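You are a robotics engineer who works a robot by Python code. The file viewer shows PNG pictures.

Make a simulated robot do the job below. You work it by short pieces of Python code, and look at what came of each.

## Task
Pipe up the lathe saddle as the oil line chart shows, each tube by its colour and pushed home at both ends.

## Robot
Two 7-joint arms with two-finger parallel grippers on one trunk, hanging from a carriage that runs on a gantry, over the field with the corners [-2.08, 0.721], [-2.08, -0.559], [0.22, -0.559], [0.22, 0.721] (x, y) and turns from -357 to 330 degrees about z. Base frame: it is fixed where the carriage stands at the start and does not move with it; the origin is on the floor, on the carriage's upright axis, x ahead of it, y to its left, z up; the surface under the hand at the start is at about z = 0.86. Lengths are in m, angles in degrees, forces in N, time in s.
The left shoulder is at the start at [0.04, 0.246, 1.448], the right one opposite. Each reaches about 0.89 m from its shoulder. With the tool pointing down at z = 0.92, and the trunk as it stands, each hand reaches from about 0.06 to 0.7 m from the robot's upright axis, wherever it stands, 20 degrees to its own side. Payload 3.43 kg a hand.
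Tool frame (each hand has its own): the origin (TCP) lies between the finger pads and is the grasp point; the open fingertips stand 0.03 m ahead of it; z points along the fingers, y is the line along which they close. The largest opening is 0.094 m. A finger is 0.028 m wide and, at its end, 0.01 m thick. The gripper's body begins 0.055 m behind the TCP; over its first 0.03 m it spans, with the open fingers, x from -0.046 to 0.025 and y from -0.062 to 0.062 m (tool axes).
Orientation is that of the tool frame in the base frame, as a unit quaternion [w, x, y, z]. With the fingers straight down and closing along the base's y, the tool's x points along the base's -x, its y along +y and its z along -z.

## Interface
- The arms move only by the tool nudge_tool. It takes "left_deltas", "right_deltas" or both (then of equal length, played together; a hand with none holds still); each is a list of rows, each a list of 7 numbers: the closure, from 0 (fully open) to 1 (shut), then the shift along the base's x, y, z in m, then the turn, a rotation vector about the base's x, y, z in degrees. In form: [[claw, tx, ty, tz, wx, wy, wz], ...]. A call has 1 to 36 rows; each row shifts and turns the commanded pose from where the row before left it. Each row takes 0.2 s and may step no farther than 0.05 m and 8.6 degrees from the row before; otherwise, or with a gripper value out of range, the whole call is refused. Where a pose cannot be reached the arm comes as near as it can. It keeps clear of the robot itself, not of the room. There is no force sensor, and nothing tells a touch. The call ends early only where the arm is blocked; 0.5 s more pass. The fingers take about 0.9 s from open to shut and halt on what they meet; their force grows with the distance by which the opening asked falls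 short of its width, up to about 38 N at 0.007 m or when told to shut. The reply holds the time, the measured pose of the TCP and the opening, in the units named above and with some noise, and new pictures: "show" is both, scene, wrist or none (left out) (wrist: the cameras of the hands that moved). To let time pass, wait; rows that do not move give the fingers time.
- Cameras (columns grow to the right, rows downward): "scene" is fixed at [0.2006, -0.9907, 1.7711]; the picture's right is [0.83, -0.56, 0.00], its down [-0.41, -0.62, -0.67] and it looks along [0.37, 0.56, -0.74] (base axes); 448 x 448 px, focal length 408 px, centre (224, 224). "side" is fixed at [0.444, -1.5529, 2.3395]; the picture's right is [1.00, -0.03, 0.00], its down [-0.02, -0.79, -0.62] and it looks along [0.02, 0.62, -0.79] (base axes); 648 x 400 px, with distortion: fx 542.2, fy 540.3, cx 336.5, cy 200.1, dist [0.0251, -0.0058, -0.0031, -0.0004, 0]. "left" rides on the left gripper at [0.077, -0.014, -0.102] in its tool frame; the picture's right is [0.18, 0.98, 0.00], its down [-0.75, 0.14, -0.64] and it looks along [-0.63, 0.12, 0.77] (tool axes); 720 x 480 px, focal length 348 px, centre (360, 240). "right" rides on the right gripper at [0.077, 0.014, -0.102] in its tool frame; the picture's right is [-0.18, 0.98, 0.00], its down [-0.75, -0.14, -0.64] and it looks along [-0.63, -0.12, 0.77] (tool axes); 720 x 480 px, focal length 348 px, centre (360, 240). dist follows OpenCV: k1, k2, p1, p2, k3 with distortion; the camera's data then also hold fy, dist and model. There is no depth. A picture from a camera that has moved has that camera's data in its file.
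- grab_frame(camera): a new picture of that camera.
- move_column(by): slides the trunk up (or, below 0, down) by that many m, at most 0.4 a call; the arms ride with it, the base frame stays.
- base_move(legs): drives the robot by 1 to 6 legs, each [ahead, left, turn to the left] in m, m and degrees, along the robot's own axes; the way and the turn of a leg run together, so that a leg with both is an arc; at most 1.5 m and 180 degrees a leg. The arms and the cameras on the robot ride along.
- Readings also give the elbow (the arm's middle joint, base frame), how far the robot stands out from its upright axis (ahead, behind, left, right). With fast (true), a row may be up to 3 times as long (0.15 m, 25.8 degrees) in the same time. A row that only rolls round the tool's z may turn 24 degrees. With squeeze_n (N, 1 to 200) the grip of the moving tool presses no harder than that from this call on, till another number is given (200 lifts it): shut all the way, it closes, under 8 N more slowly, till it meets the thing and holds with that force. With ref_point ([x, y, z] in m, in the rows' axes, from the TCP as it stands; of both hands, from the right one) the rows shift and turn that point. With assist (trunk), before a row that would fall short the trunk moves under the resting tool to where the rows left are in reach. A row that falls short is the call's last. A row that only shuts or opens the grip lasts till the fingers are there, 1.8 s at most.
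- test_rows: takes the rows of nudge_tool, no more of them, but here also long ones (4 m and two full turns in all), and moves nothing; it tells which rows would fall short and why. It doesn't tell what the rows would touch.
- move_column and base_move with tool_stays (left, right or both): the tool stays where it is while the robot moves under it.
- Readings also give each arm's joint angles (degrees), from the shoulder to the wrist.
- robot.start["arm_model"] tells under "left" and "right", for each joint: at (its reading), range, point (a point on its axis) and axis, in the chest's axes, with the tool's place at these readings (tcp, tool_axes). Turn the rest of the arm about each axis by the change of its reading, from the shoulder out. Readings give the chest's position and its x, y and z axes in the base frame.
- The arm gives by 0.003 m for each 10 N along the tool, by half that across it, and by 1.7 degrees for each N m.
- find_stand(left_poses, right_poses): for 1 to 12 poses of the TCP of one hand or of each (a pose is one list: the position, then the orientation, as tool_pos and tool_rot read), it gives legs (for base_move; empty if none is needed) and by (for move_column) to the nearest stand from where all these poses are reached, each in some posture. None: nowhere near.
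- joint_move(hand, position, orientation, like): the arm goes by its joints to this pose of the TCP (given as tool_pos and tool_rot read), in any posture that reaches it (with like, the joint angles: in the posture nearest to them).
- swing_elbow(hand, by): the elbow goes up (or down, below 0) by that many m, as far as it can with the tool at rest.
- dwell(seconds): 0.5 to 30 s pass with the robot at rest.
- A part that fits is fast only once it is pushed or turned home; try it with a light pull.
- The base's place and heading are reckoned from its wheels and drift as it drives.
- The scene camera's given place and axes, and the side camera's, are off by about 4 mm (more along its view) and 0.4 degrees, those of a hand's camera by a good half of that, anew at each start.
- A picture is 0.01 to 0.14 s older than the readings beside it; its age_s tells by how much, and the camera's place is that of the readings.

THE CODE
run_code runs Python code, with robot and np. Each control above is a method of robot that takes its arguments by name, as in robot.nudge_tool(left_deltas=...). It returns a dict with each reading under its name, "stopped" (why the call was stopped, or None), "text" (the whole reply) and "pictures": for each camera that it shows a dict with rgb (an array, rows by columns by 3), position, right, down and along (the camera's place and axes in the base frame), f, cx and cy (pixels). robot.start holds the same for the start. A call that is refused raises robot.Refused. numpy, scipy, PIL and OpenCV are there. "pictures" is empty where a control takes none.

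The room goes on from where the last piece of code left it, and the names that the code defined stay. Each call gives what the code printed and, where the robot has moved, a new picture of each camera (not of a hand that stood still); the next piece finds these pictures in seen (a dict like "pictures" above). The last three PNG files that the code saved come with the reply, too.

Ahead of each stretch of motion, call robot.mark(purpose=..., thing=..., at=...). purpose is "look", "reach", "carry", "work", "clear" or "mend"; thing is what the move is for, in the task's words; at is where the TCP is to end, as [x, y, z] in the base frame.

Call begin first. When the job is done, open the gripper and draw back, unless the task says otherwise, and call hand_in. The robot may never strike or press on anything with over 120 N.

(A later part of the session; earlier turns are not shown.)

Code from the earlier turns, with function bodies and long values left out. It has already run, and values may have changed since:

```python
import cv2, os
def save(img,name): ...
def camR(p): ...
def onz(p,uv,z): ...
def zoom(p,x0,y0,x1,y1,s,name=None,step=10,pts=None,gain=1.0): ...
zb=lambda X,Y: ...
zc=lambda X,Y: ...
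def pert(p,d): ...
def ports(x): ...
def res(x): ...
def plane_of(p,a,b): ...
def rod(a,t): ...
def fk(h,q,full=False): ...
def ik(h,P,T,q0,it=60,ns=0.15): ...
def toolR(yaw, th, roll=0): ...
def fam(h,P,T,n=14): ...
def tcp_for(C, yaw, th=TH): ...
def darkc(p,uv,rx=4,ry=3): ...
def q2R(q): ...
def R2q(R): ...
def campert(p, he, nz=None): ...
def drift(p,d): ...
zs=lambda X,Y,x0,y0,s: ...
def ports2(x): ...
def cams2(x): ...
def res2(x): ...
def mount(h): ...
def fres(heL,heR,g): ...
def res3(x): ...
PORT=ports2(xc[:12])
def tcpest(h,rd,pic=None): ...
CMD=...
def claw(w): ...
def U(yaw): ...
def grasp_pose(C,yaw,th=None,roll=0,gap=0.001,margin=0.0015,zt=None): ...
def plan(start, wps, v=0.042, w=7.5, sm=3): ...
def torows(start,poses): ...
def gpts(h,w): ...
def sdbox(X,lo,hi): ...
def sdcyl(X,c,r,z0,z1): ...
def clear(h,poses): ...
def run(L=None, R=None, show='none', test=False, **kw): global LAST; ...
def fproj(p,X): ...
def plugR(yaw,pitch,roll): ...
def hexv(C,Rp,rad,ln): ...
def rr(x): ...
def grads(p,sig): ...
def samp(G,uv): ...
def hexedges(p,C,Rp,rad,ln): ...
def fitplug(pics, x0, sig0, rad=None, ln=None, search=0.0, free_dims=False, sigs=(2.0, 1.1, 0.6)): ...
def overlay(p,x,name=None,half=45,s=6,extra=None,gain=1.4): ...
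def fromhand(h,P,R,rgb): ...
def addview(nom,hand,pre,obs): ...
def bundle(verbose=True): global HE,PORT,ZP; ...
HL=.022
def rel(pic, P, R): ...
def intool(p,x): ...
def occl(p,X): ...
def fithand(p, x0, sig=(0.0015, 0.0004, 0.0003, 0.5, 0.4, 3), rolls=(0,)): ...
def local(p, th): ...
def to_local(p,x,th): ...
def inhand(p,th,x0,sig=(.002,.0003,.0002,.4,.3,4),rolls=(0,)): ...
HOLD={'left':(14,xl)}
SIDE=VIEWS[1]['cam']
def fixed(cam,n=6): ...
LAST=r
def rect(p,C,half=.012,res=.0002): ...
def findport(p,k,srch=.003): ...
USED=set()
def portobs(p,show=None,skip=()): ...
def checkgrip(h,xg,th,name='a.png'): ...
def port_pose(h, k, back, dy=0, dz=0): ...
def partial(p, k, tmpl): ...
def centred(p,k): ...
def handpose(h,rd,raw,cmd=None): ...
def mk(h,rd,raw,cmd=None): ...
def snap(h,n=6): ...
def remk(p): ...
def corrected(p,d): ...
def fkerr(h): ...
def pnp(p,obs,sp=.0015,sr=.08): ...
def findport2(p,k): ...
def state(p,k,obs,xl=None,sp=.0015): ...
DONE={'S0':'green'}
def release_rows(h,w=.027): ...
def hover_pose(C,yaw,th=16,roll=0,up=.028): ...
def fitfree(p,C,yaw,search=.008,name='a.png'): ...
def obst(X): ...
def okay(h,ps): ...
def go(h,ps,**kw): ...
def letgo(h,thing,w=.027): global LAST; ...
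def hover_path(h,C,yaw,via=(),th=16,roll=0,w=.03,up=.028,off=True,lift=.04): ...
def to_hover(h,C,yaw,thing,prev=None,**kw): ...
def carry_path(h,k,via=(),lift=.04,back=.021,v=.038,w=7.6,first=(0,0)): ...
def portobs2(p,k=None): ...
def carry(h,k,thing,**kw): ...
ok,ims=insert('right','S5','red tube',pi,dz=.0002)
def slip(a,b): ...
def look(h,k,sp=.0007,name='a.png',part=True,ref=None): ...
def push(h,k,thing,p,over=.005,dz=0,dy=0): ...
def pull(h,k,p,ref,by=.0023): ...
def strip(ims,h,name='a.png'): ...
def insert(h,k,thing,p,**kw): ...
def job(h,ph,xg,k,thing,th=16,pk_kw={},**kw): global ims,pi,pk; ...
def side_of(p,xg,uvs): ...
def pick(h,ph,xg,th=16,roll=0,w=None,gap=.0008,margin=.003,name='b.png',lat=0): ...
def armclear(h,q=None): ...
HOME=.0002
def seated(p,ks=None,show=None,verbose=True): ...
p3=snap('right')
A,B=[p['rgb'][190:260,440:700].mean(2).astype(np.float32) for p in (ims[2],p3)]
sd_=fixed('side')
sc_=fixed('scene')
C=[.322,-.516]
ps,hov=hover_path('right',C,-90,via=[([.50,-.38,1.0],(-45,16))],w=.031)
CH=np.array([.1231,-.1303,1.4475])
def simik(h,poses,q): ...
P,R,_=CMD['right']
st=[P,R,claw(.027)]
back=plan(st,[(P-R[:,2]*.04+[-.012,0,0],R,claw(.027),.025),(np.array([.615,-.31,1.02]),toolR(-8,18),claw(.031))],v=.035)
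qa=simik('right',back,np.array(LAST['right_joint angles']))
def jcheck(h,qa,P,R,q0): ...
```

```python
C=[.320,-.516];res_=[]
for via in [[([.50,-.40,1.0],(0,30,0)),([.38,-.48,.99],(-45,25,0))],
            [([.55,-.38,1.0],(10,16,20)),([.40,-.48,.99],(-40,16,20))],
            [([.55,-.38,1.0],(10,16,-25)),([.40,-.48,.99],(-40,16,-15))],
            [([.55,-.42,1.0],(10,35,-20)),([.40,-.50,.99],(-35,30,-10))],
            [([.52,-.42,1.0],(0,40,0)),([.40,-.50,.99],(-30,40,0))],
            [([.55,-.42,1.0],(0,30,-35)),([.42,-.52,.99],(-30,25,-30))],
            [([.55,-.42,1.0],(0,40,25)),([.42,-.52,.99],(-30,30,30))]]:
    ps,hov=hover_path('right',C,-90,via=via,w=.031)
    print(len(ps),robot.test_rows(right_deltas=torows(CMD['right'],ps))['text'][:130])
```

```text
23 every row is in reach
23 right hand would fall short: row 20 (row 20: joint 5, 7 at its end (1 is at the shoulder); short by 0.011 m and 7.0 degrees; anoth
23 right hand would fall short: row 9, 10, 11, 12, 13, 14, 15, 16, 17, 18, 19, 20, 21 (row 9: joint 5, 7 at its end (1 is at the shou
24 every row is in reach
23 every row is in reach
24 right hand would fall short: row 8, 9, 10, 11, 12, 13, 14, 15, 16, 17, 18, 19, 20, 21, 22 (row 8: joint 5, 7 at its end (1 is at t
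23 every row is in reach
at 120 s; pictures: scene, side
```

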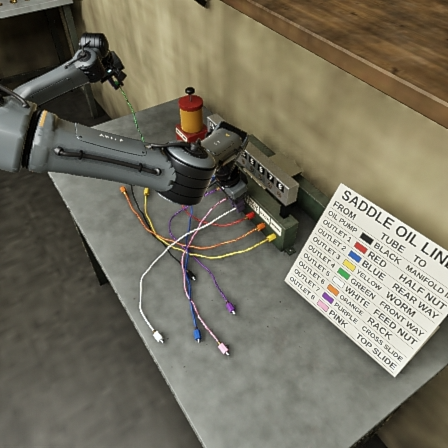

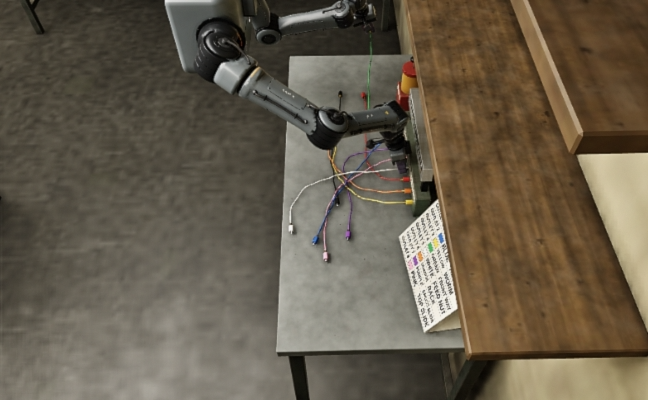

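```python
ph=to_hover('right',C,-90,'white tube',prev='white tube',via=[([.50,-.40,1.0],(0,30,0)),([.38,-.48,.99],(-45,25,0))],w=.031)
if ph: xg=fitfree(ph,C,-90)
```

```text
23 rows {'table': (0.029, 22), 'saddle': (0.0112, 0), 'manif': (0.0209, 0)} 
opened 0.0271 t 121.4
right t 128.3 pos [0.3208, -0.5, 0.9206] err mm [ 0.8 -0.7 -0.2] deg [ 0.23 -0.03 -0.24] grip 0.0303 q [-42.0, 16.6, 6.9, 123.9, -11.6, -83.5, 107.5] elbow [-0.0318, -0.4758, 1.1852] chest z 1.4479
plug [  0.3221  -0.5198   0.8661 -84.1642   0.1829  -0.2063] 1.81
at 128 s; pictures: scene, right, side, a.png
```

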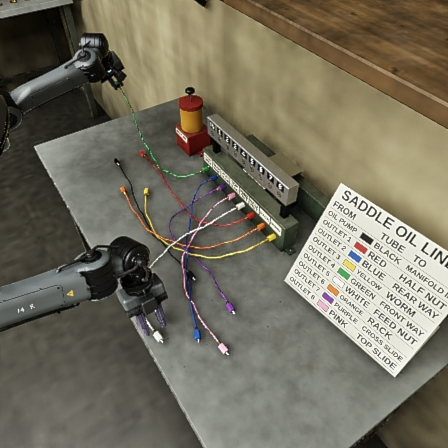

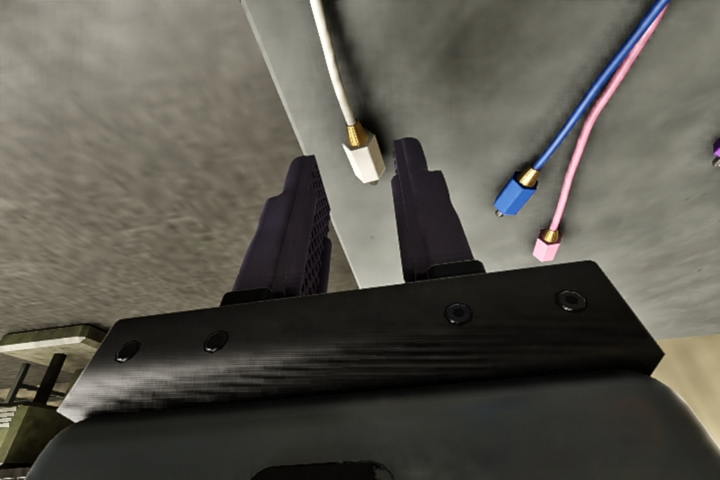

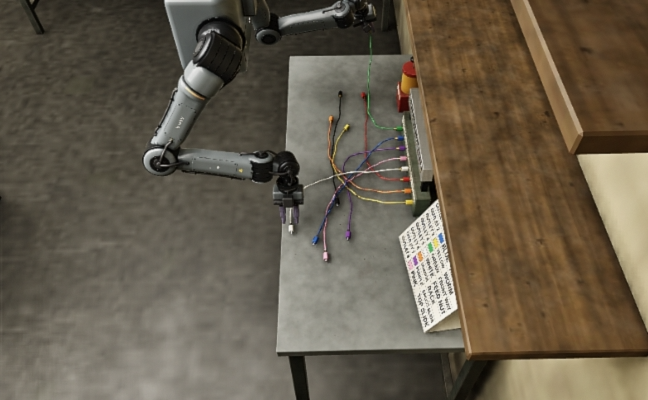

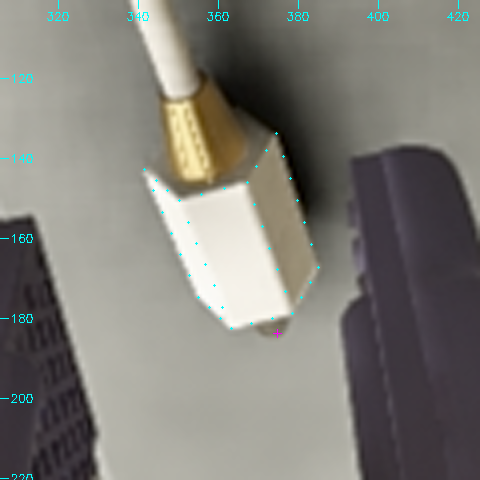

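```python
def carry_path(h,k,via=(),lift=.04,back=.021,v=.038,w=7.6,first=(0,0)):
    P,R,_=CMD[h];pp,pR=port_pose(h,k,back);pp=pp+[0,0,.0005]
    wps=[(P+[first[0],first[1],lift],R,1,.022)]+[(np.array(a[0],float),toolR(*a[1]),1) for a in via]+[(pp+([-.016,0,.004] if k[0]!='M' else [-.014,0,.008]),pR,1),(pp,pR,1,.012)]
    return plan(CMD[h],wps,v=v,w=w),pp
job('right',ph,xg,'M5','white tube',lift=.05,first=(0.012,0),via=[([.42,-.49,1.01],(-58,20)),([.54,-.41,1.085],(-24,20)),([.645,-.32,1.10],(-3,17))])
print(armclear('right'))
```

```text
5 rows {'table': (0.0002, 3)} 
right t 130.1 pos [0.3198, -0.5065, 0.8921] err mm [-0.5 -0.6  0.1] deg [ 0.21 -0.01 -0.18] grip 0.0144 q [-41.8, 20.8, 4.1, 118.9, -11.4, -77.3, 106.4] elbow [-0.0223, -0.4981, 1.1899] chest z 1.4479
before closing [ 13.98   0.65 -26.22   0.22   0.47  -0.23]
in hand [ 13.69   0.18 -26.21  -0.1    0.62  -0.99] 1.94 margin mm 3.0 axis above low corner 6.5
19 rows {'table': (0.006, 0), 'manif': (0.0245, 18)} 
right t 134.3 pos [0.6969, -0.3096, 1.069] err mm [ 2.1 -1.3  0.2] deg [ 0.13 -0.02 -0.27] grip 0.0144 q [21.0, -4.7, 0.6, 91.6, -33.0, -98.5, 32.7] elbow [0.3112, -0.3485, 1.1447] chest z 1.448
M2(0.3,0.9) M3(0.2,0.8) M4(0.0,0.8) M7(-0.1,0.7) M8(-0.2,0.6) 
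target port (0.2,0.6) c0.25
in hand [ 13.15   0.06 -26.23   0.52   0.45  -1.17] 1.52
M5 hex front - port mm [-18.89  -0.16  -0.06] axis [ 1.     0.001 -0.001] hand-cmd [ 2.4 -0.  -0.5] sd [0.16 0.23 0.2 ]
right t 136.2 pos [0.7161, -0.3099, 1.0692] err mm [-2.6 -1.8  0.3] deg [ 0.13  0.56 -0.27] grip 0.0144 q [24.6, -4.1, 0.2, 86.6, -32.1, -97.5, 32.5] elbow [0.3325, -0.3533, 1.155] chest z 1.4473
fk err (array([-2.1, -0.1,  0.4]), array([ 0.12,  0.54, -0.26]))
M2(-1.0,1.3) M3(-0.7,1.2) M4(-0.5,1.1) M7(-0.2,0.7) M8(-0.1,0.6) 
slip px (np.float64(-0.2), np.float64(0.0), 0.8858488202095032)
M5 hex front - port mm [-0.34  0.12  0.21] axis [ 1.     0.003 -0.012] hand-cmd [-2.7  0.1 -0.1] sd [0.16 0.22 0.18]
right t 136.9 pos [0.7159, -0.3099, 1.069] err mm [ 2.2 -1.8  0.1] deg [ 0.14  0.09 -0.38] grip 0.0144 q [24.0, -3.9, 0.1, 87.3, -32.1, -97.1, 32.6] elbow [0.3292, -0.3542, 1.1506] chest z 1.4477
fk err (array([ 1.1, -1. , -0.2]), array([ 0.15,  0.1 , -0.34]))
M2(-1.0,0.0) M3(-1.1,-0.1) M4(-1.1,-0.0) M7(-1.4,-0.2) M8(-1.6,-0.3) 
slip px (np.float64(-0.2), np.float64(-0.2), 0.8771106600761414)
M5 hex front - port mm [-0.46  0.13  0.19] axis [ 1.     0.002 -0.003] hand-cmd [ 2.1  0.  -0.3] sd [0.16 0.22 0.18]
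HOME
{}
at 137 s; pictures: scene, right, side, a.png
```

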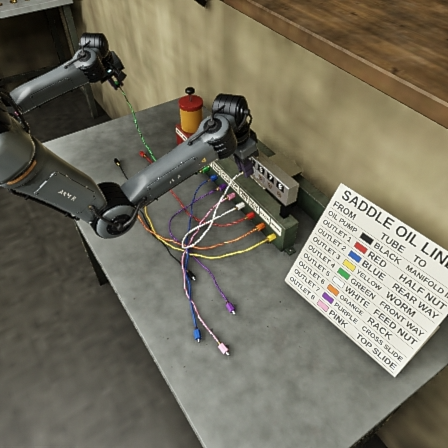

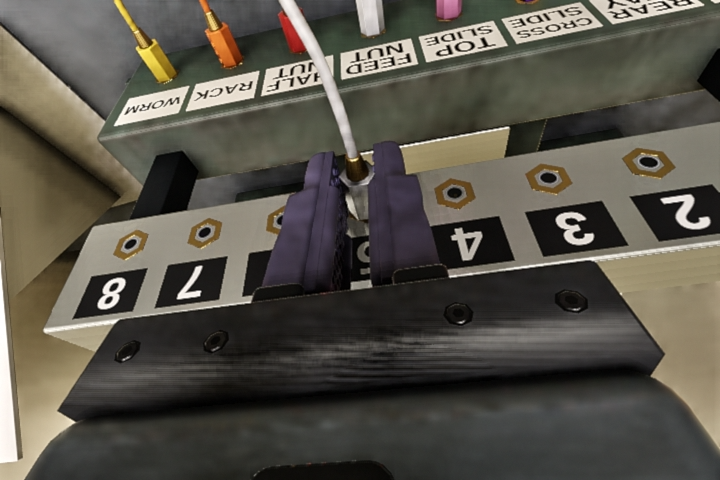

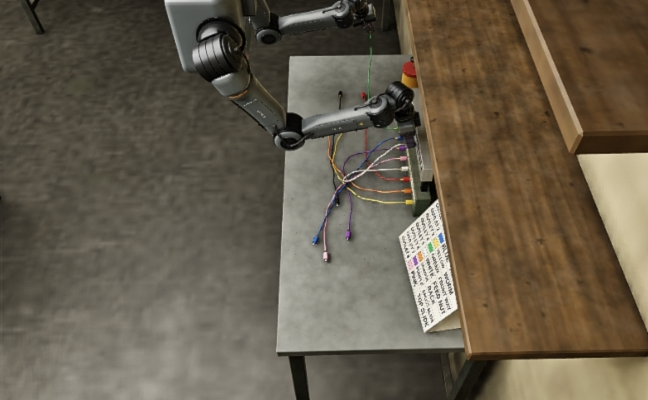

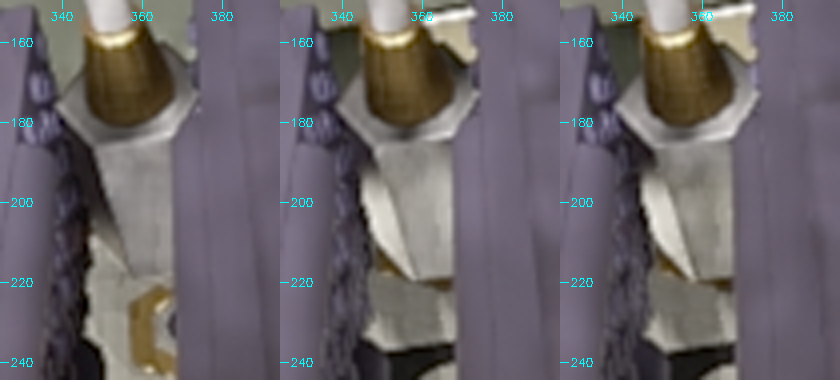

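```python
def push(h,k,thing,p,over=.0045,dz=0,dy=0):
    e,ax,Ph=p['st'];P,R,_=CMD[h];tip=e+ax*.005
    off=np.clip(Ph[0]-P[0],-.001,.003) if h=='right' else 0
    base=P+[0,-tip[1]+dy,-tip[2]+dz];D=-e[0]+off
    ds=[d for d in (D-.017,D-.013) if d>.002]+[D-.010,D-.007,D-.004,D-.001,D+.002,D+over,D+over]
    ps=[(base+[d,0,0],R,1) for d in ds]
    robot.mark(purpose='work',thing=thing,at=[float(a) for a in base+[D,0,0]])
    r=run(**{'L' if h=='left' else 'R':ps});print('fk err',fkerr(h))
    return look(h,k,sp=.002,name=None,part=False,ref=p)
C=[.402,-.566]
ph=to_hover('right',C,-110,'blue tube',prev='white tube',via=[([.56,-.42,1.09],(-35,20,0)),([.44,-.52,1.0],(-85,18,0))],w=.027,lift=.035)
if ph: xg=fitfree(ph,C,-110)
```

```text
20 rows {'table': (0.029, 19), 'manif': (0.0091, 0)} 
opened 0.0273 t 137.9
right t 142.5 pos [0.4075, -0.5501, 0.9192] err mm [-0.2  0.2 -1.6] deg [-0.2  -0.14  0.04] grip 0.0273 q [-22.0, 11.5, 13.2, 110.5, -7.1, -94.0, 108.3] elbow [0.0697, -0.4543, 1.1292] chest z 1.4479
plug [   0.4027   -0.5661    0.8661 -111.5423   -0.0344    0.0599] 1.58
at 142 s; pictures: scene, right, side, a.png
```

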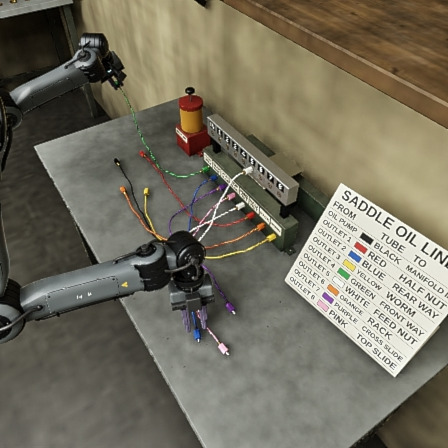

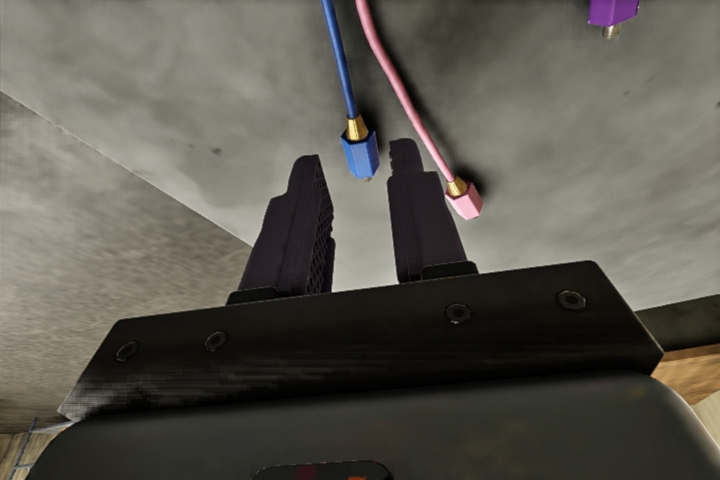

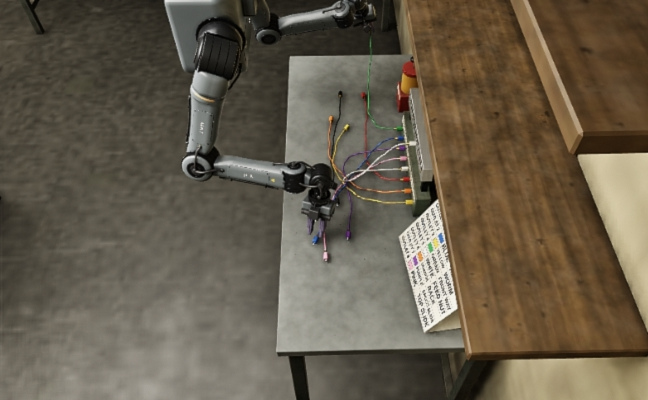

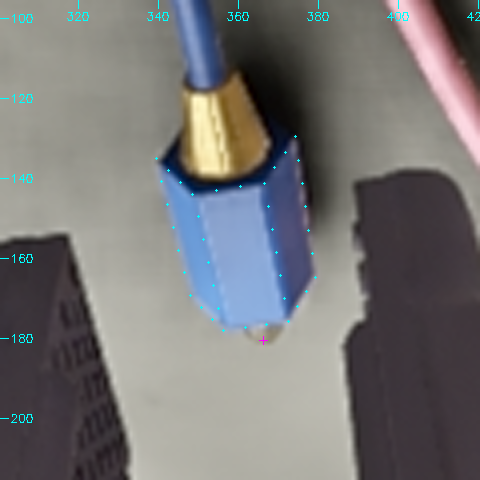

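```python
o=side_of(ph,xg,[(398,88),(406,104),(415,121),(424,137)])
job('right',ph,xg,'M2','blue tube',lift=.05,first=(-.004,.012),pk_kw=dict(w=.0235),via=[([.385,-.43,.985],(-95,18,6)),([.41,-.29,1.02],(-70,22,8)),([.52,-.205,1.085],(-32,22,4)),([.645,-.19,1.10],(-3,17))])
```

```text
[[-27.1, 20.3], [-18.8, 23.3], [-9.0, 27.1], [1.1, 31.2]]
6 rows {'table': (0.0012, 5)} 
right t 144.4 pos [0.4072, -0.554, 0.8935] err mm [-0.5 -0.7  0.5] deg [-0.04  0.09 -0.12] grip 0.0145 q [-21.0, 12.3, 11.7, 105.5, -5.7, -90.9, 110.0] elbow [0.0723, -0.4529, 1.1313] chest z 1.4479
before closing [ 14.21  -0.28 -28.13   0.21  -0.14   0.13]
in hand [ 14.25   0.   -28.1   -0.14  -0.13  -3.87] 1.46 margin mm 3.5 axis above low corner 4.6
23 rows {'table': (0.007, 0), 'manif': (0.0252, 22)} 
right t 149.4 pos [0.6925, -0.1891, 1.0721] err mm [-1.2 -0.5  1.5] deg [ 0.28 -0.19 -0.52] grip 0.0145 q [25.2, -7.0, -14.6, 85.3, -37.2, -97.2, 52.7] elbow [0.3322, -0.3263, 1.1558] chest z 1.4474
MIN(1.0,-0.6) M1(0.7,-0.7) M4(0.1,-0.8) M6(-0.5,-0.9) M7(-0.8,-0.9) 
target port (0.4,-0.8) c0.18
in hand [ 13.43  -0.   -28.11   0.21  -0.32  -1.17] 1.56
M2 hex front - port mm [-21.3   -1.04   1.48] axis [ 1.    -0.004  0.001] hand-cmd [ 0.  -0.9  0.9] sd [0.19 0.22 0.22]
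right t 151.3 pos [0.7144, -0.1888, 1.0712] err mm [-5.2 -1.3  2.1] deg [ 0.03  0.39 -0.44] grip 0.0145 q [29.5, -6.8, -14.8, 79.0, -36.0, -95.0, 52.1] elbow [0.3533, -0.3282, 1.1703] chest z 1.4481
fk err (array([-2.9, -0.9,  2. ]), array([ 0.01,  0.38, -0.42]))
MIN(-0.3,1.9) M1(-0.1,1.9) M4(0.3,1.9) M6(0.4,1.8) 
slip px (np.float64(0.0), np.float64(-1.0), 0.7616956233978271)
M2 hex front - port mm [-0.79  0.08 -0.74] axis [ 1.    -0.002 -0.009] hand-cmd [-4.4 -0.8  0.5] sd [0.19 0.23 0.2 ]
right t 151.9 pos [0.714, -0.1888, 1.0709] err mm [ 1.1 -1.3  1.8] deg [ 0.15 -0.19 -0.43] grip 0.0145 q [28.8, -6.4, -15.4, 80.0, -35.8, -94.7, 52.5] elbow [0.354, -0.3311, 1.1661] chest z 1.4474
fk err (array([ 0.9, -0.7,  0.1]), array([ 0.06, -0.12, -0.57]))
MIN(0.6,-0.5) M1(0.2,-0.5) M4(-0.7,-0.4) M6(-1.3,-0.4) 
slip px (np.float64(0.2), np.float64(-0.8), 0.7720245718955994)
M2 hex front - port mm [-0.78  0.06 -0.74] axis [ 1.    -0.004  0.001] hand-cmd [ 1.9 -0.8  0.2] sd [0.19 0.23 0.2 ]
HOME
at 152 s; pictures: scene, right, side, a.png
```

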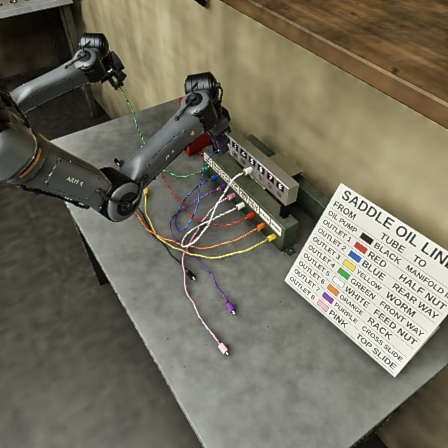

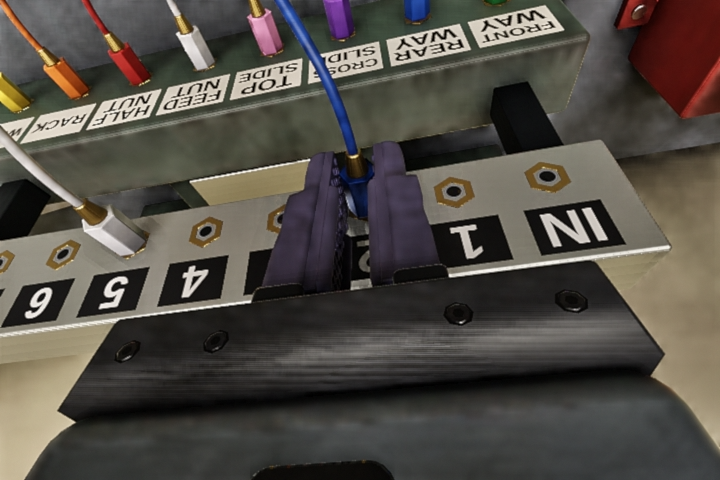

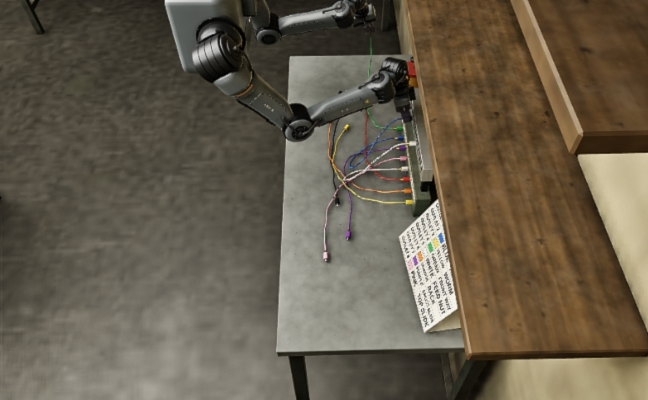

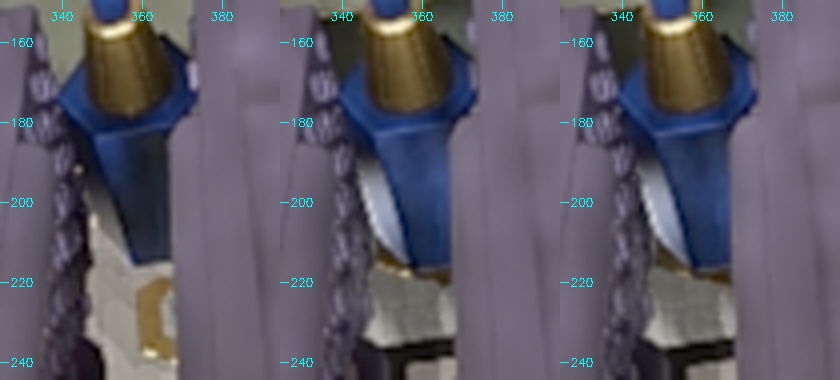

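```python
C=[.4355,-.629]
ph=to_hover('right',C,-88,'pink tube',prev='blue tube',via=[([.58,-.34,1.115],(-25,20,0)),([.46,-.55,1.02],(-72,18,0))],w=.031,lift=.04)
if ph: xg=fitfree(ph,C,-88)
```

```text
19 rows {'table': (0.029, 18), 'manif': (0.0096, 0)} 
opened 0.0274 t 152.8
right t 157.1 pos [0.4346, -0.6116, 0.9199] err mm [-0.3  0.7 -0.9] deg [-0.02 -0.13 -0.02] grip 0.0304 q [-17.2, 10.0, 24.4, 104.9, -18.3, -86.4, 86.2] elbow [0.0923, -0.4475, 1.126] chest z 1.4483
plug [  0.4347  -0.6301   0.8661 -87.9589   0.0537  -0.3019] 1.82
at 157 s; pictures: scene, right, side, a.png
```

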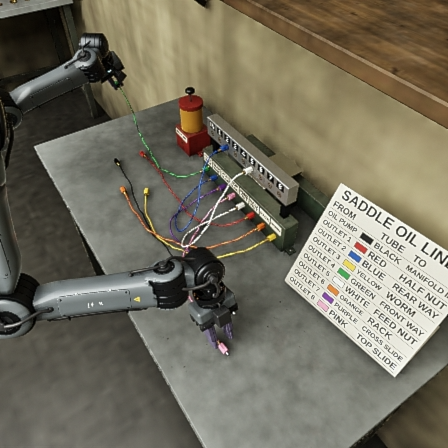

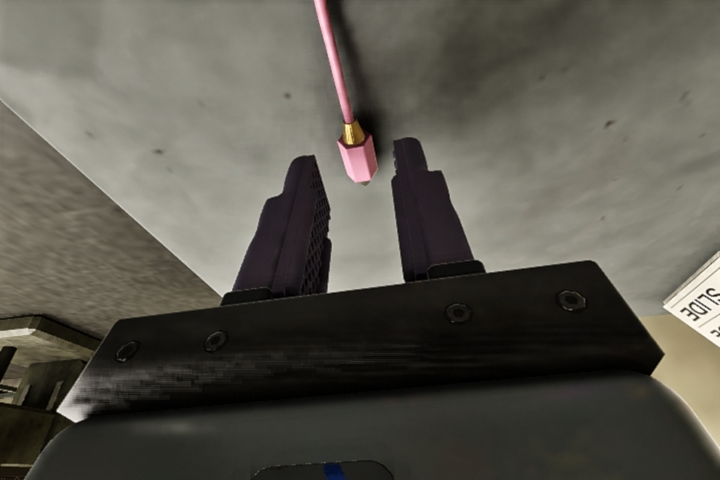

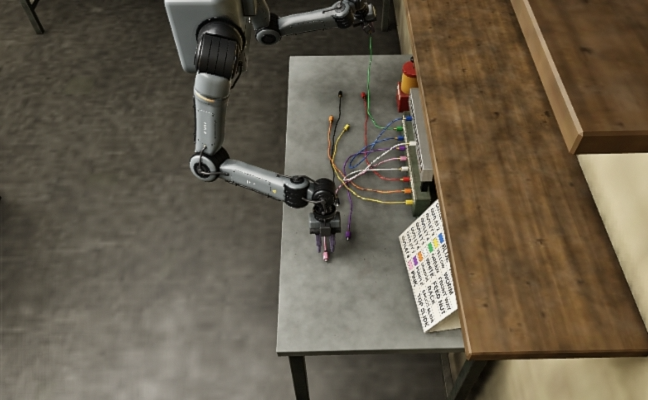

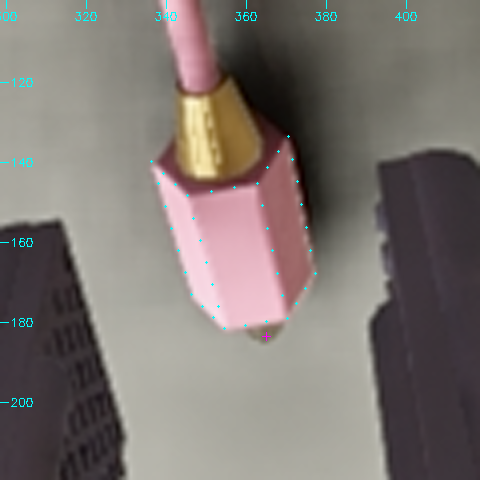

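```python
job('right',ph,xg,'M8','pink tube',lift=.05,first=(.004,.012),pk_kw=dict(gap=.0004),via=[([.49,-.56,1.01],(-62,20,0)),([.57,-.485,1.08],(-28,20,0)),([.648,-.435,1.095],(-4,17))])
```

```text
5 rows {'table': (0.0006, 4)} 
right t 159.0 pos [0.4336, -0.6177, 0.893] err mm [-0.3 -0.6  0.6] deg [ 0.06 -0.05 -0.07] grip 0.0144 q [-17.6, 12.0, 22.2, 100.2, -16.6, -81.8, 87.1] elbow [0.0917, -0.4594, 1.1245] chest z 1.4483
before closing [ 13.82   0.3  -27.42   0.11   0.1   -0.4 ]
in hand [ 13.85   0.08 -27.42  -0.25   0.19  -0.68] 1.52 margin mm 3.1 axis above low corner 5.3
18 rows {'table': (0.0064, 0), 'manif': (0.0245, 17)} 
right t 163.0 pos [0.6933, -0.429, 1.0689] err mm [-1.3 -1.2 -1. ] deg [-0.13  0.07 -0.22] grip 0.0144 q [22.5, -4.1, 19.8, 91.9, -42.2, -99.3, 22.4] elbow [0.3194, -0.3609, 1.1459] chest z 1.4476
M6(0.3,0.1) M7(0.1,0.1) 
target port (-0.2,-0.2) c0.25
in hand [ 13.01  -0.14 -27.38   0.07   0.08  -1.18] 1.55
M8 hex front - port mm [-21.47  -0.42  -0.05] axis [ 1.    -0.001 -0.003] hand-cmd [ 0.  -0.1 -0.5] sd [0.39 0.26 0.33]
right t 164.8 pos [0.7152, -0.4285, 1.0702] err mm [-5.4 -1.1  0.2] deg [-0.1   0.75 -0.45] grip 0.0144 q [26.0, -1.7, 17.3, 86.1, -40.5, -97.8, 23.6] elbow [0.3367, -0.3748, 1.155] chest z 1.4467
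fk err (array([-3.1, -0.2,  0.1]), array([-0.22,  0.7 , -0.47]))
M6(-0.3,0.4) M7(-0.4,0.3) 
slip px (np.float64(-0.2), np.float64(0.4), 0.9206780791282654)
M8 hex front - port mm [ 0.36 -0.03 -0.05] axis [ 1.    -0.004 -0.014] hand-cmd [-4.1 -0.1 -0.3] sd [0.46 0.28 0.42]
right t 165.5 pos [0.7149, -0.4285, 1.0699] err mm [ 0.7 -1.1 -0.1] deg [-0.11  0.07 -0.34] grip 0.0144 q [25.3, -1.9, 17.6, 87.0, -40.7, -97.4, 23.4] elbow [0.3364, -0.3747, 1.1529] chest z 1.4456
fk err (array([ 0.7, -0.5, -2. ]), array([-0.12,  0.18, -0.38]))
M6(0.1,-1.4) M7(-0.3,-1.5) 
slip px (np.float64(-0.4), np.float64(0.4), 0.9391610622406006)
M8 hex front - port mm [ 0.47 -0.01 -0.11] axis [ 1.    -0.003 -0.003] hand-cmd [ 2.1 -0.1 -0.6] sd [0.47 0.28 0.42]
HOME
at 165 s; pictures: scene, right, side, a.png
```

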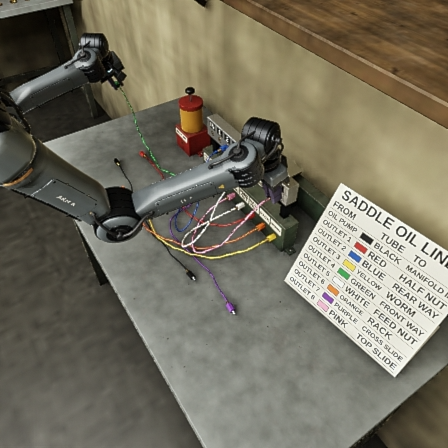

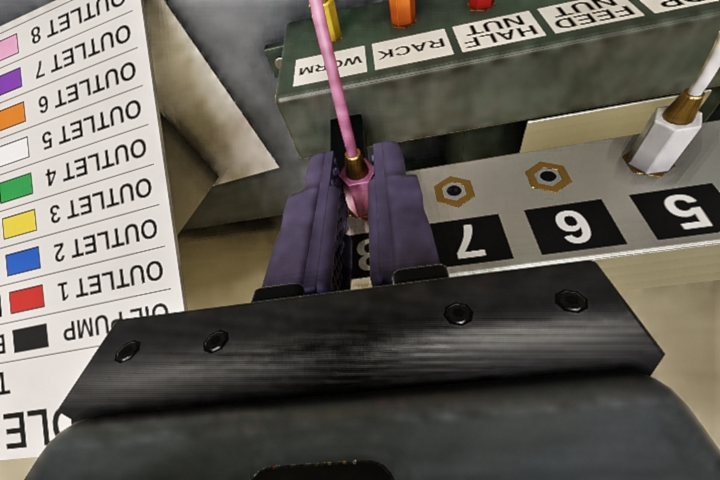

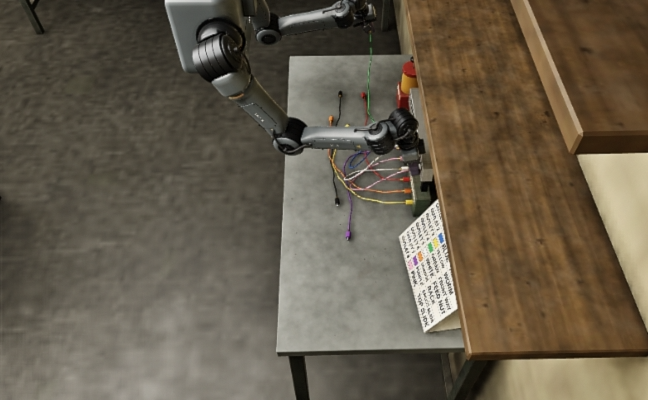

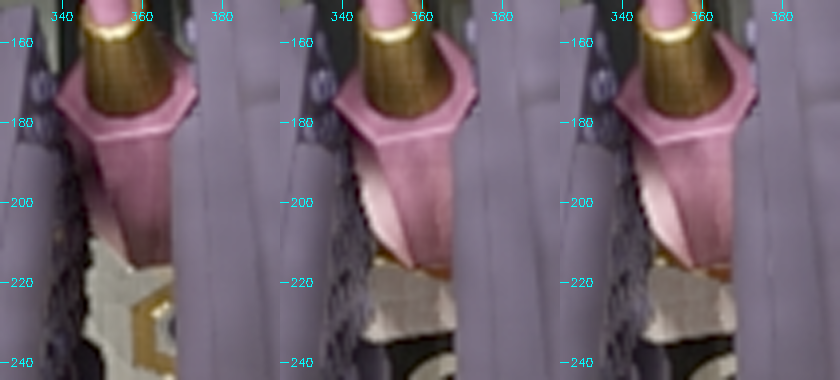

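```python
C=[.5095,-.547]
ph=to_hover('right',C,-92,'purple tube',prev='pink tube',via=[([.60,-.49,1.09],(-35,20,0)),([.52,-.53,1.0],(-80,18,0))],w=.031,lift=.035)
if ph: xg=fitfree(ph,C,-92)
```

```text
17 rows {'table': (0.029, 16), 'manif': (0.0085, 0)} 
opened 0.0272 t 166.2
right t 170.1 pos [0.5109, -0.5324, 0.9209] err mm [ 0.8 -2.1  0.1] deg [ 0.22  0.   -0.29] grip 0.0304 q [-7.3, 14.7, 5.8, 99.2, -12.1, -92.9, 100.3] elbow [0.1548, -0.4649, 1.1208] chest z 1.4455
plug [  0.5099  -0.5484   0.8661 -96.6118  -0.0541   0.4195] 1.53
at 170 s; pictures: scene, right, side, a.png
```

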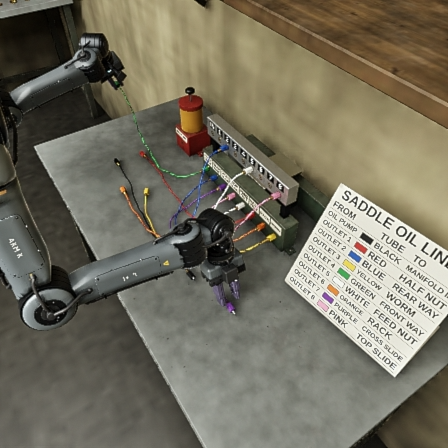

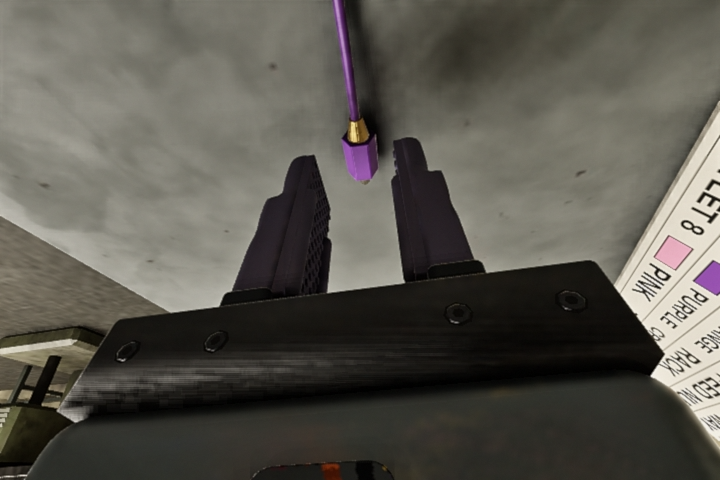

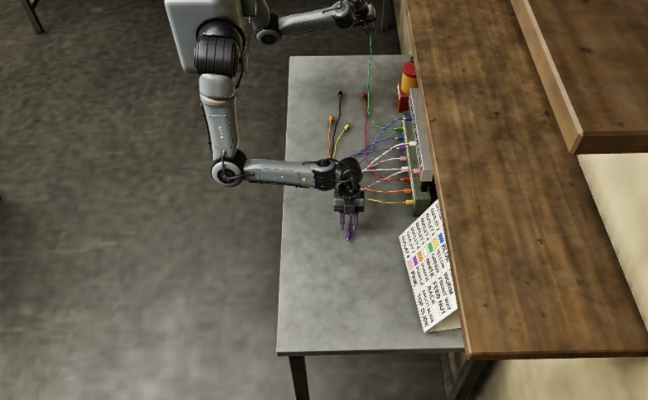

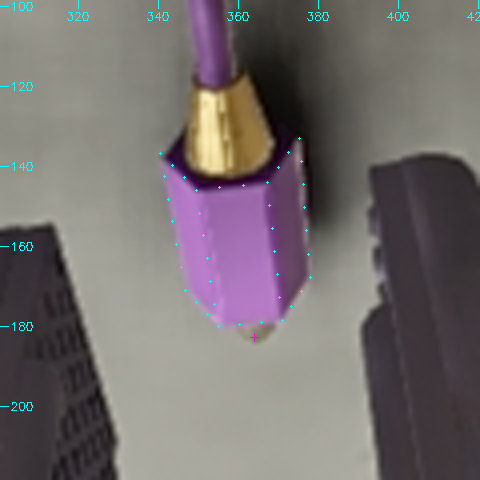

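```python
xg[3]=-95.5
pk=pick('right',ph,xg,16,gap=.0003,name=None)
if pk: pi=carry('right','M7','purple tube',lift=.05,first=(0,.012),v=.032,via=[([.515,-.485,1.005],(-70,20,0)),([.56,-.42,1.075],(-30,20,0)),([.645,-.39,1.095],(-3,17))])
```

```text
5 rows {'table': (0.0006, 4)} 
right t 171.9 pos [0.5127, -0.5335, 0.893] err mm [2.  0.9 0.6] deg [ 0.13  0.1  -0.16] grip 0.0144 q [-6.2, 15.7, 3.6, 93.7, -9.6, -89.3, 103.0] elbow [0.1601, -0.4698, 1.1206] chest z 1.4455
before closing [ 15.32  -1.09 -25.84   0.13   0.08   0.51]
in hand [ 14.37   0.05 -25.85   0.08   0.01  -0.16] 1.35 margin mm 3.6 axis above low corner 6.8
20 rows {'table': (0.0063, 0), 'manif': (0.0251, 19)} 
right t 176.2 pos [0.6948, -0.3877, 1.0686] err mm [0.9 0.1 0.3] deg [-0.26  0.23 -0.61] grip 0.0144 q [20.8, -4.0, 12.5, 92.9, -37.7, -98.6, 25.7] elbow [0.3116, -0.3593, 1.1418] chest z 1.4475
M4(0.1,-0.2) M6(-0.2,-0.2) 
target port (-0.4,-0.4) c0.22
in hand [ 13.64   0.21 -25.86   0.47  -0.07   0.25] 1.29
M7 hex front - port mm [-20.06   0.03   0.43] axis [ 1.    -0.005 -0.003] hand-cmd [1.4 0.3 0. ] sd [0.29 0.25 0.27]
at 176 s; pictures: scene, right, side, a.png
```

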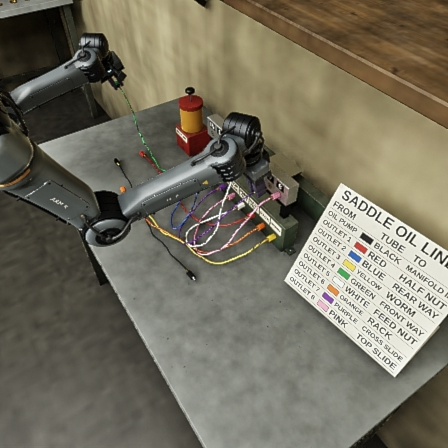

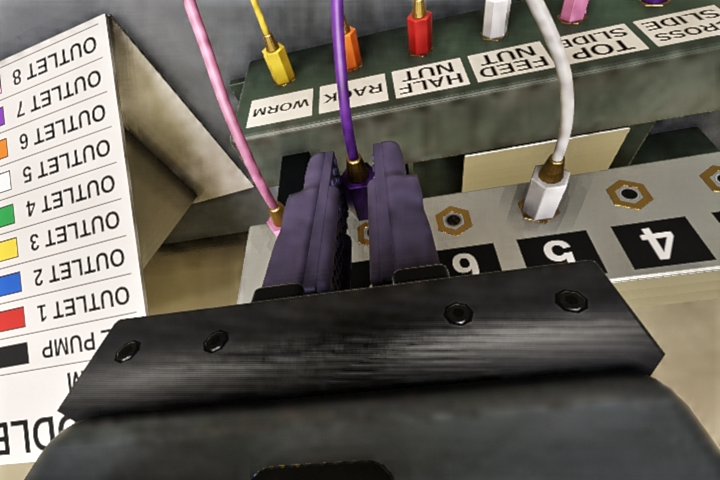

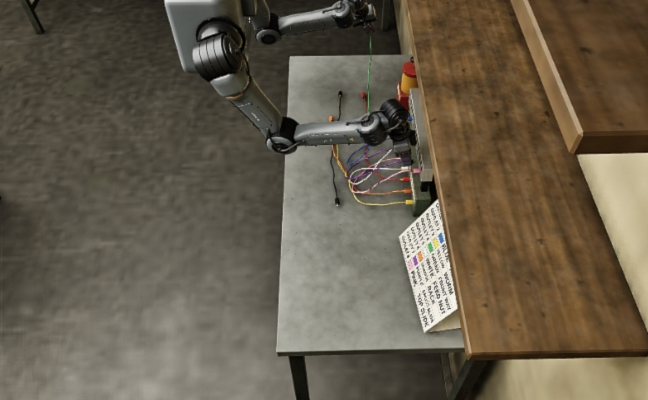

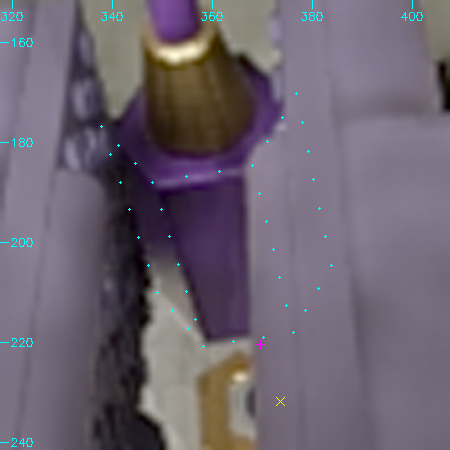

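```python
print(slip(pk,pi))
save(np.hstack([zoom(p_,330,150,385,240,7,gain=2.0,step=10) for p_ in (pk,pi,ims[0])]),'a.png')
for p_ in (pk,pi):
    xl,s_,q=inhand(p_,16,HOLD['right'][1],sig=(.002,.0004,.0002,.5,3,6));print((xl[:6]*[1000,1000,1000,1,1,1]).round(2),round(s_,2))
```

```text
(np.float64(-5.0), np.float64(-2.2), 0.15695048868656158)
[ 14.23   0.07 -25.85   0.2   -0.67  -0.12] 1.36
[ 14.13   0.26 -25.87   0.28  -2.49   0.57] 1.38
at 176 s; pictures: a.png
```

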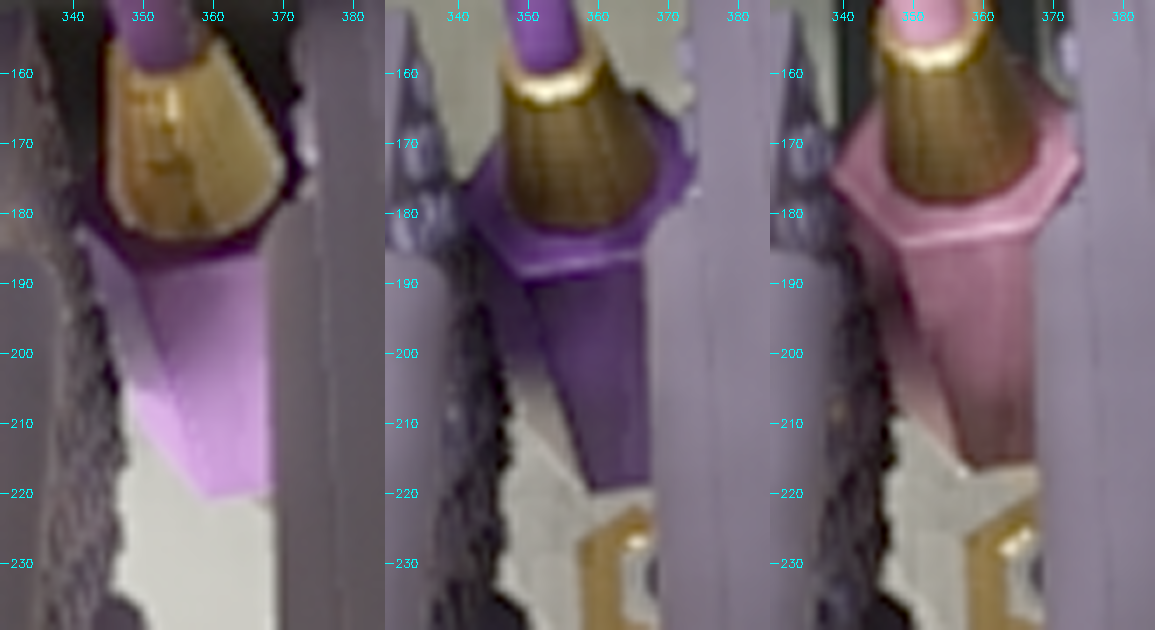

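```python
ok,ims=insert('right','M7','purple tube',pi)
sd_=fixed('side');sc_=fixed('scene')
save(np.hstack([zoom(sd_,310,80,430,220,5,gain=1.2,step=20),zoom(sc_,105,145,285,285,5,gain=1.2,step=20)]),'b.png')
```

```text
right t 178.2 pos [0.7127, -0.3888, 1.0689] err mm [-7.2 -1.   1. ] deg [-0.29  0.81 -0.38] grip 0.0144 q [24.4, -2.5, 11.2, 87.6, -36.5, -97.5, 25.9] elbow [0.333, -0.3675, 1.1566] chest z 1.4483
fk err (array([-3.9, -0.2,  2. ]), array([-0.17,  0.72, -0.38]))
M4(-0.6,1.1) M6(-0.5,1.1) 
slip px (np.float64(0.0), np.float64(-0.8), 0.9112626910209656)
M7 hex front - port mm [-1.61  0.16  0.26] axis [ 1.    -0.001 -0.014] hand-cmd [-5.3  0.3  0.5] sd [0.3  0.25 0.29]
NOT CONFIRMED
at 178 s; pictures: scene, right, side, a.png, b.png
```

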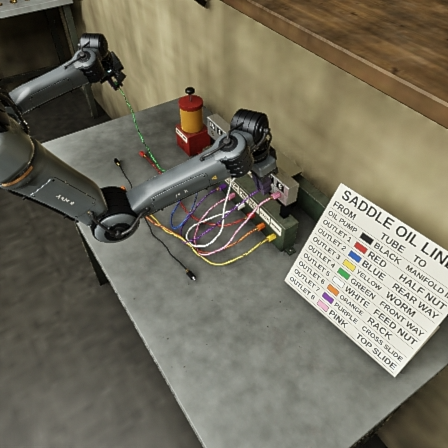

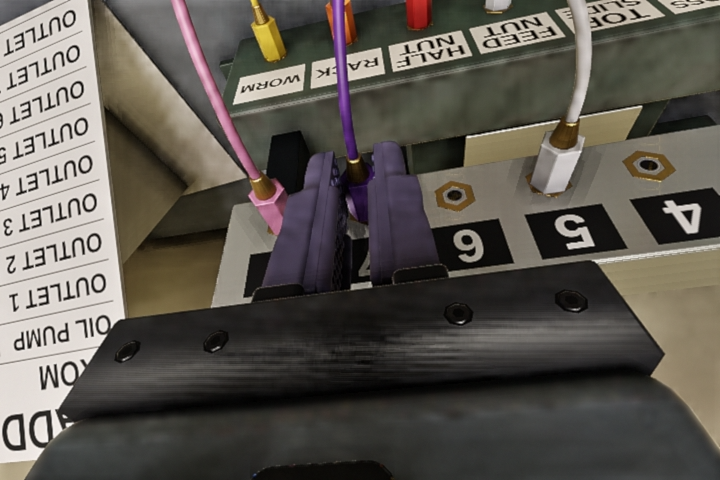

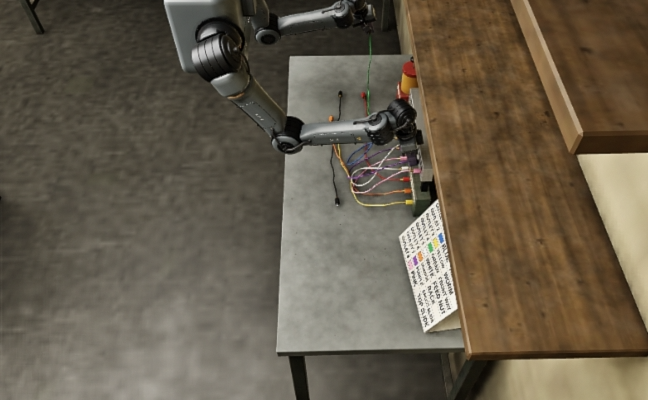

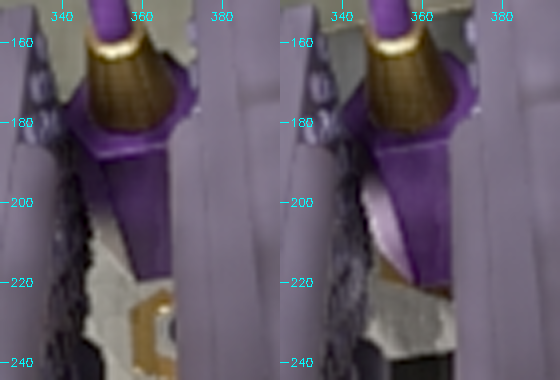

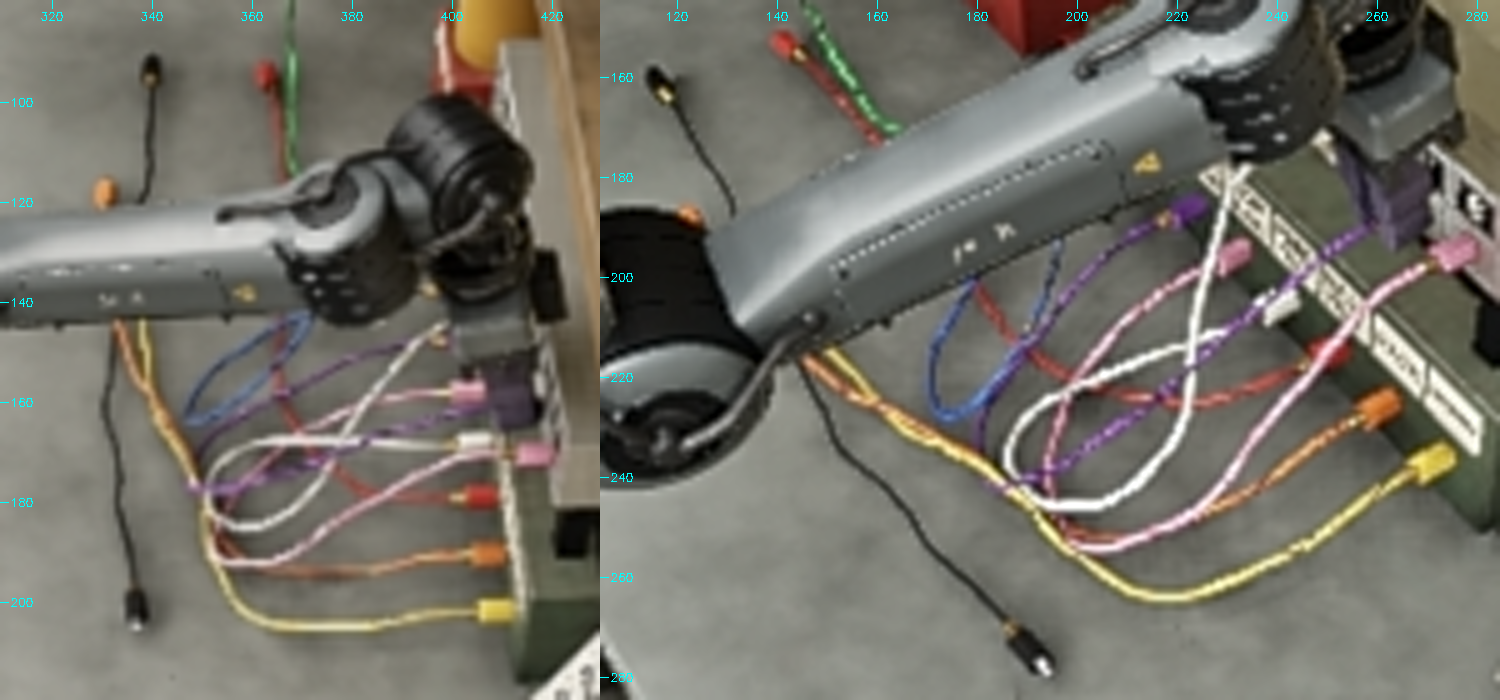

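```python
a=ims[1];b=pull('right','M7',a,pi);strip([pi,a,b],'right')
def shift(a,b,box=(440,170,700,260)):
    A,B=[p['rgb'][box[1]:box[3],box[0]:box[2]].mean(2).astype(np.float32) for p in (a,b)];return np.round(cv2.phaseCorrelate(A,B)[0],2)
print('label shift px',shift(a,b));o=seated(b,['M5','M8']);print('purple',((b['P']+b['R']@toolR(0,16).T@b['xl'][:3]-PORT['M7']+[HL/2-HOME,0,0])*1000).round(1))
```

```text
right t 179.0 pos [0.7123, -0.3889, 1.0685] err mm [ 0.1 -1.1  0.6] deg [-0.07  0.   -0.35] grip 0.0144 q [23.5, -2.6, 11.3, 88.7, -36.6, -96.9, 25.9] elbow [0.3266, -0.3673, 1.1495] chest z 1.4479
fk err (array([0.9, 0. , 0.7]), array([-0. , -0. , -0.4]))
M4(0.5,-0.1) M6(-0.3,-0.3) 
slip px (np.float64(-0.2), np.float64(-0.8), 0.8650122880935669)
M7 hex front - port mm [-1.77  0.15  0.18] axis [ 1.    -0.002 -0.001] hand-cmd [1.8 0.2 0.1] sd [0.3  0.25 0.29]
label shift px [-0.47  0.32]
M5(-0.6,0.3 s1.7) 
purple [-3.1 -0.3  0.9]
at 179 s; pictures: scene, side, a.png
```

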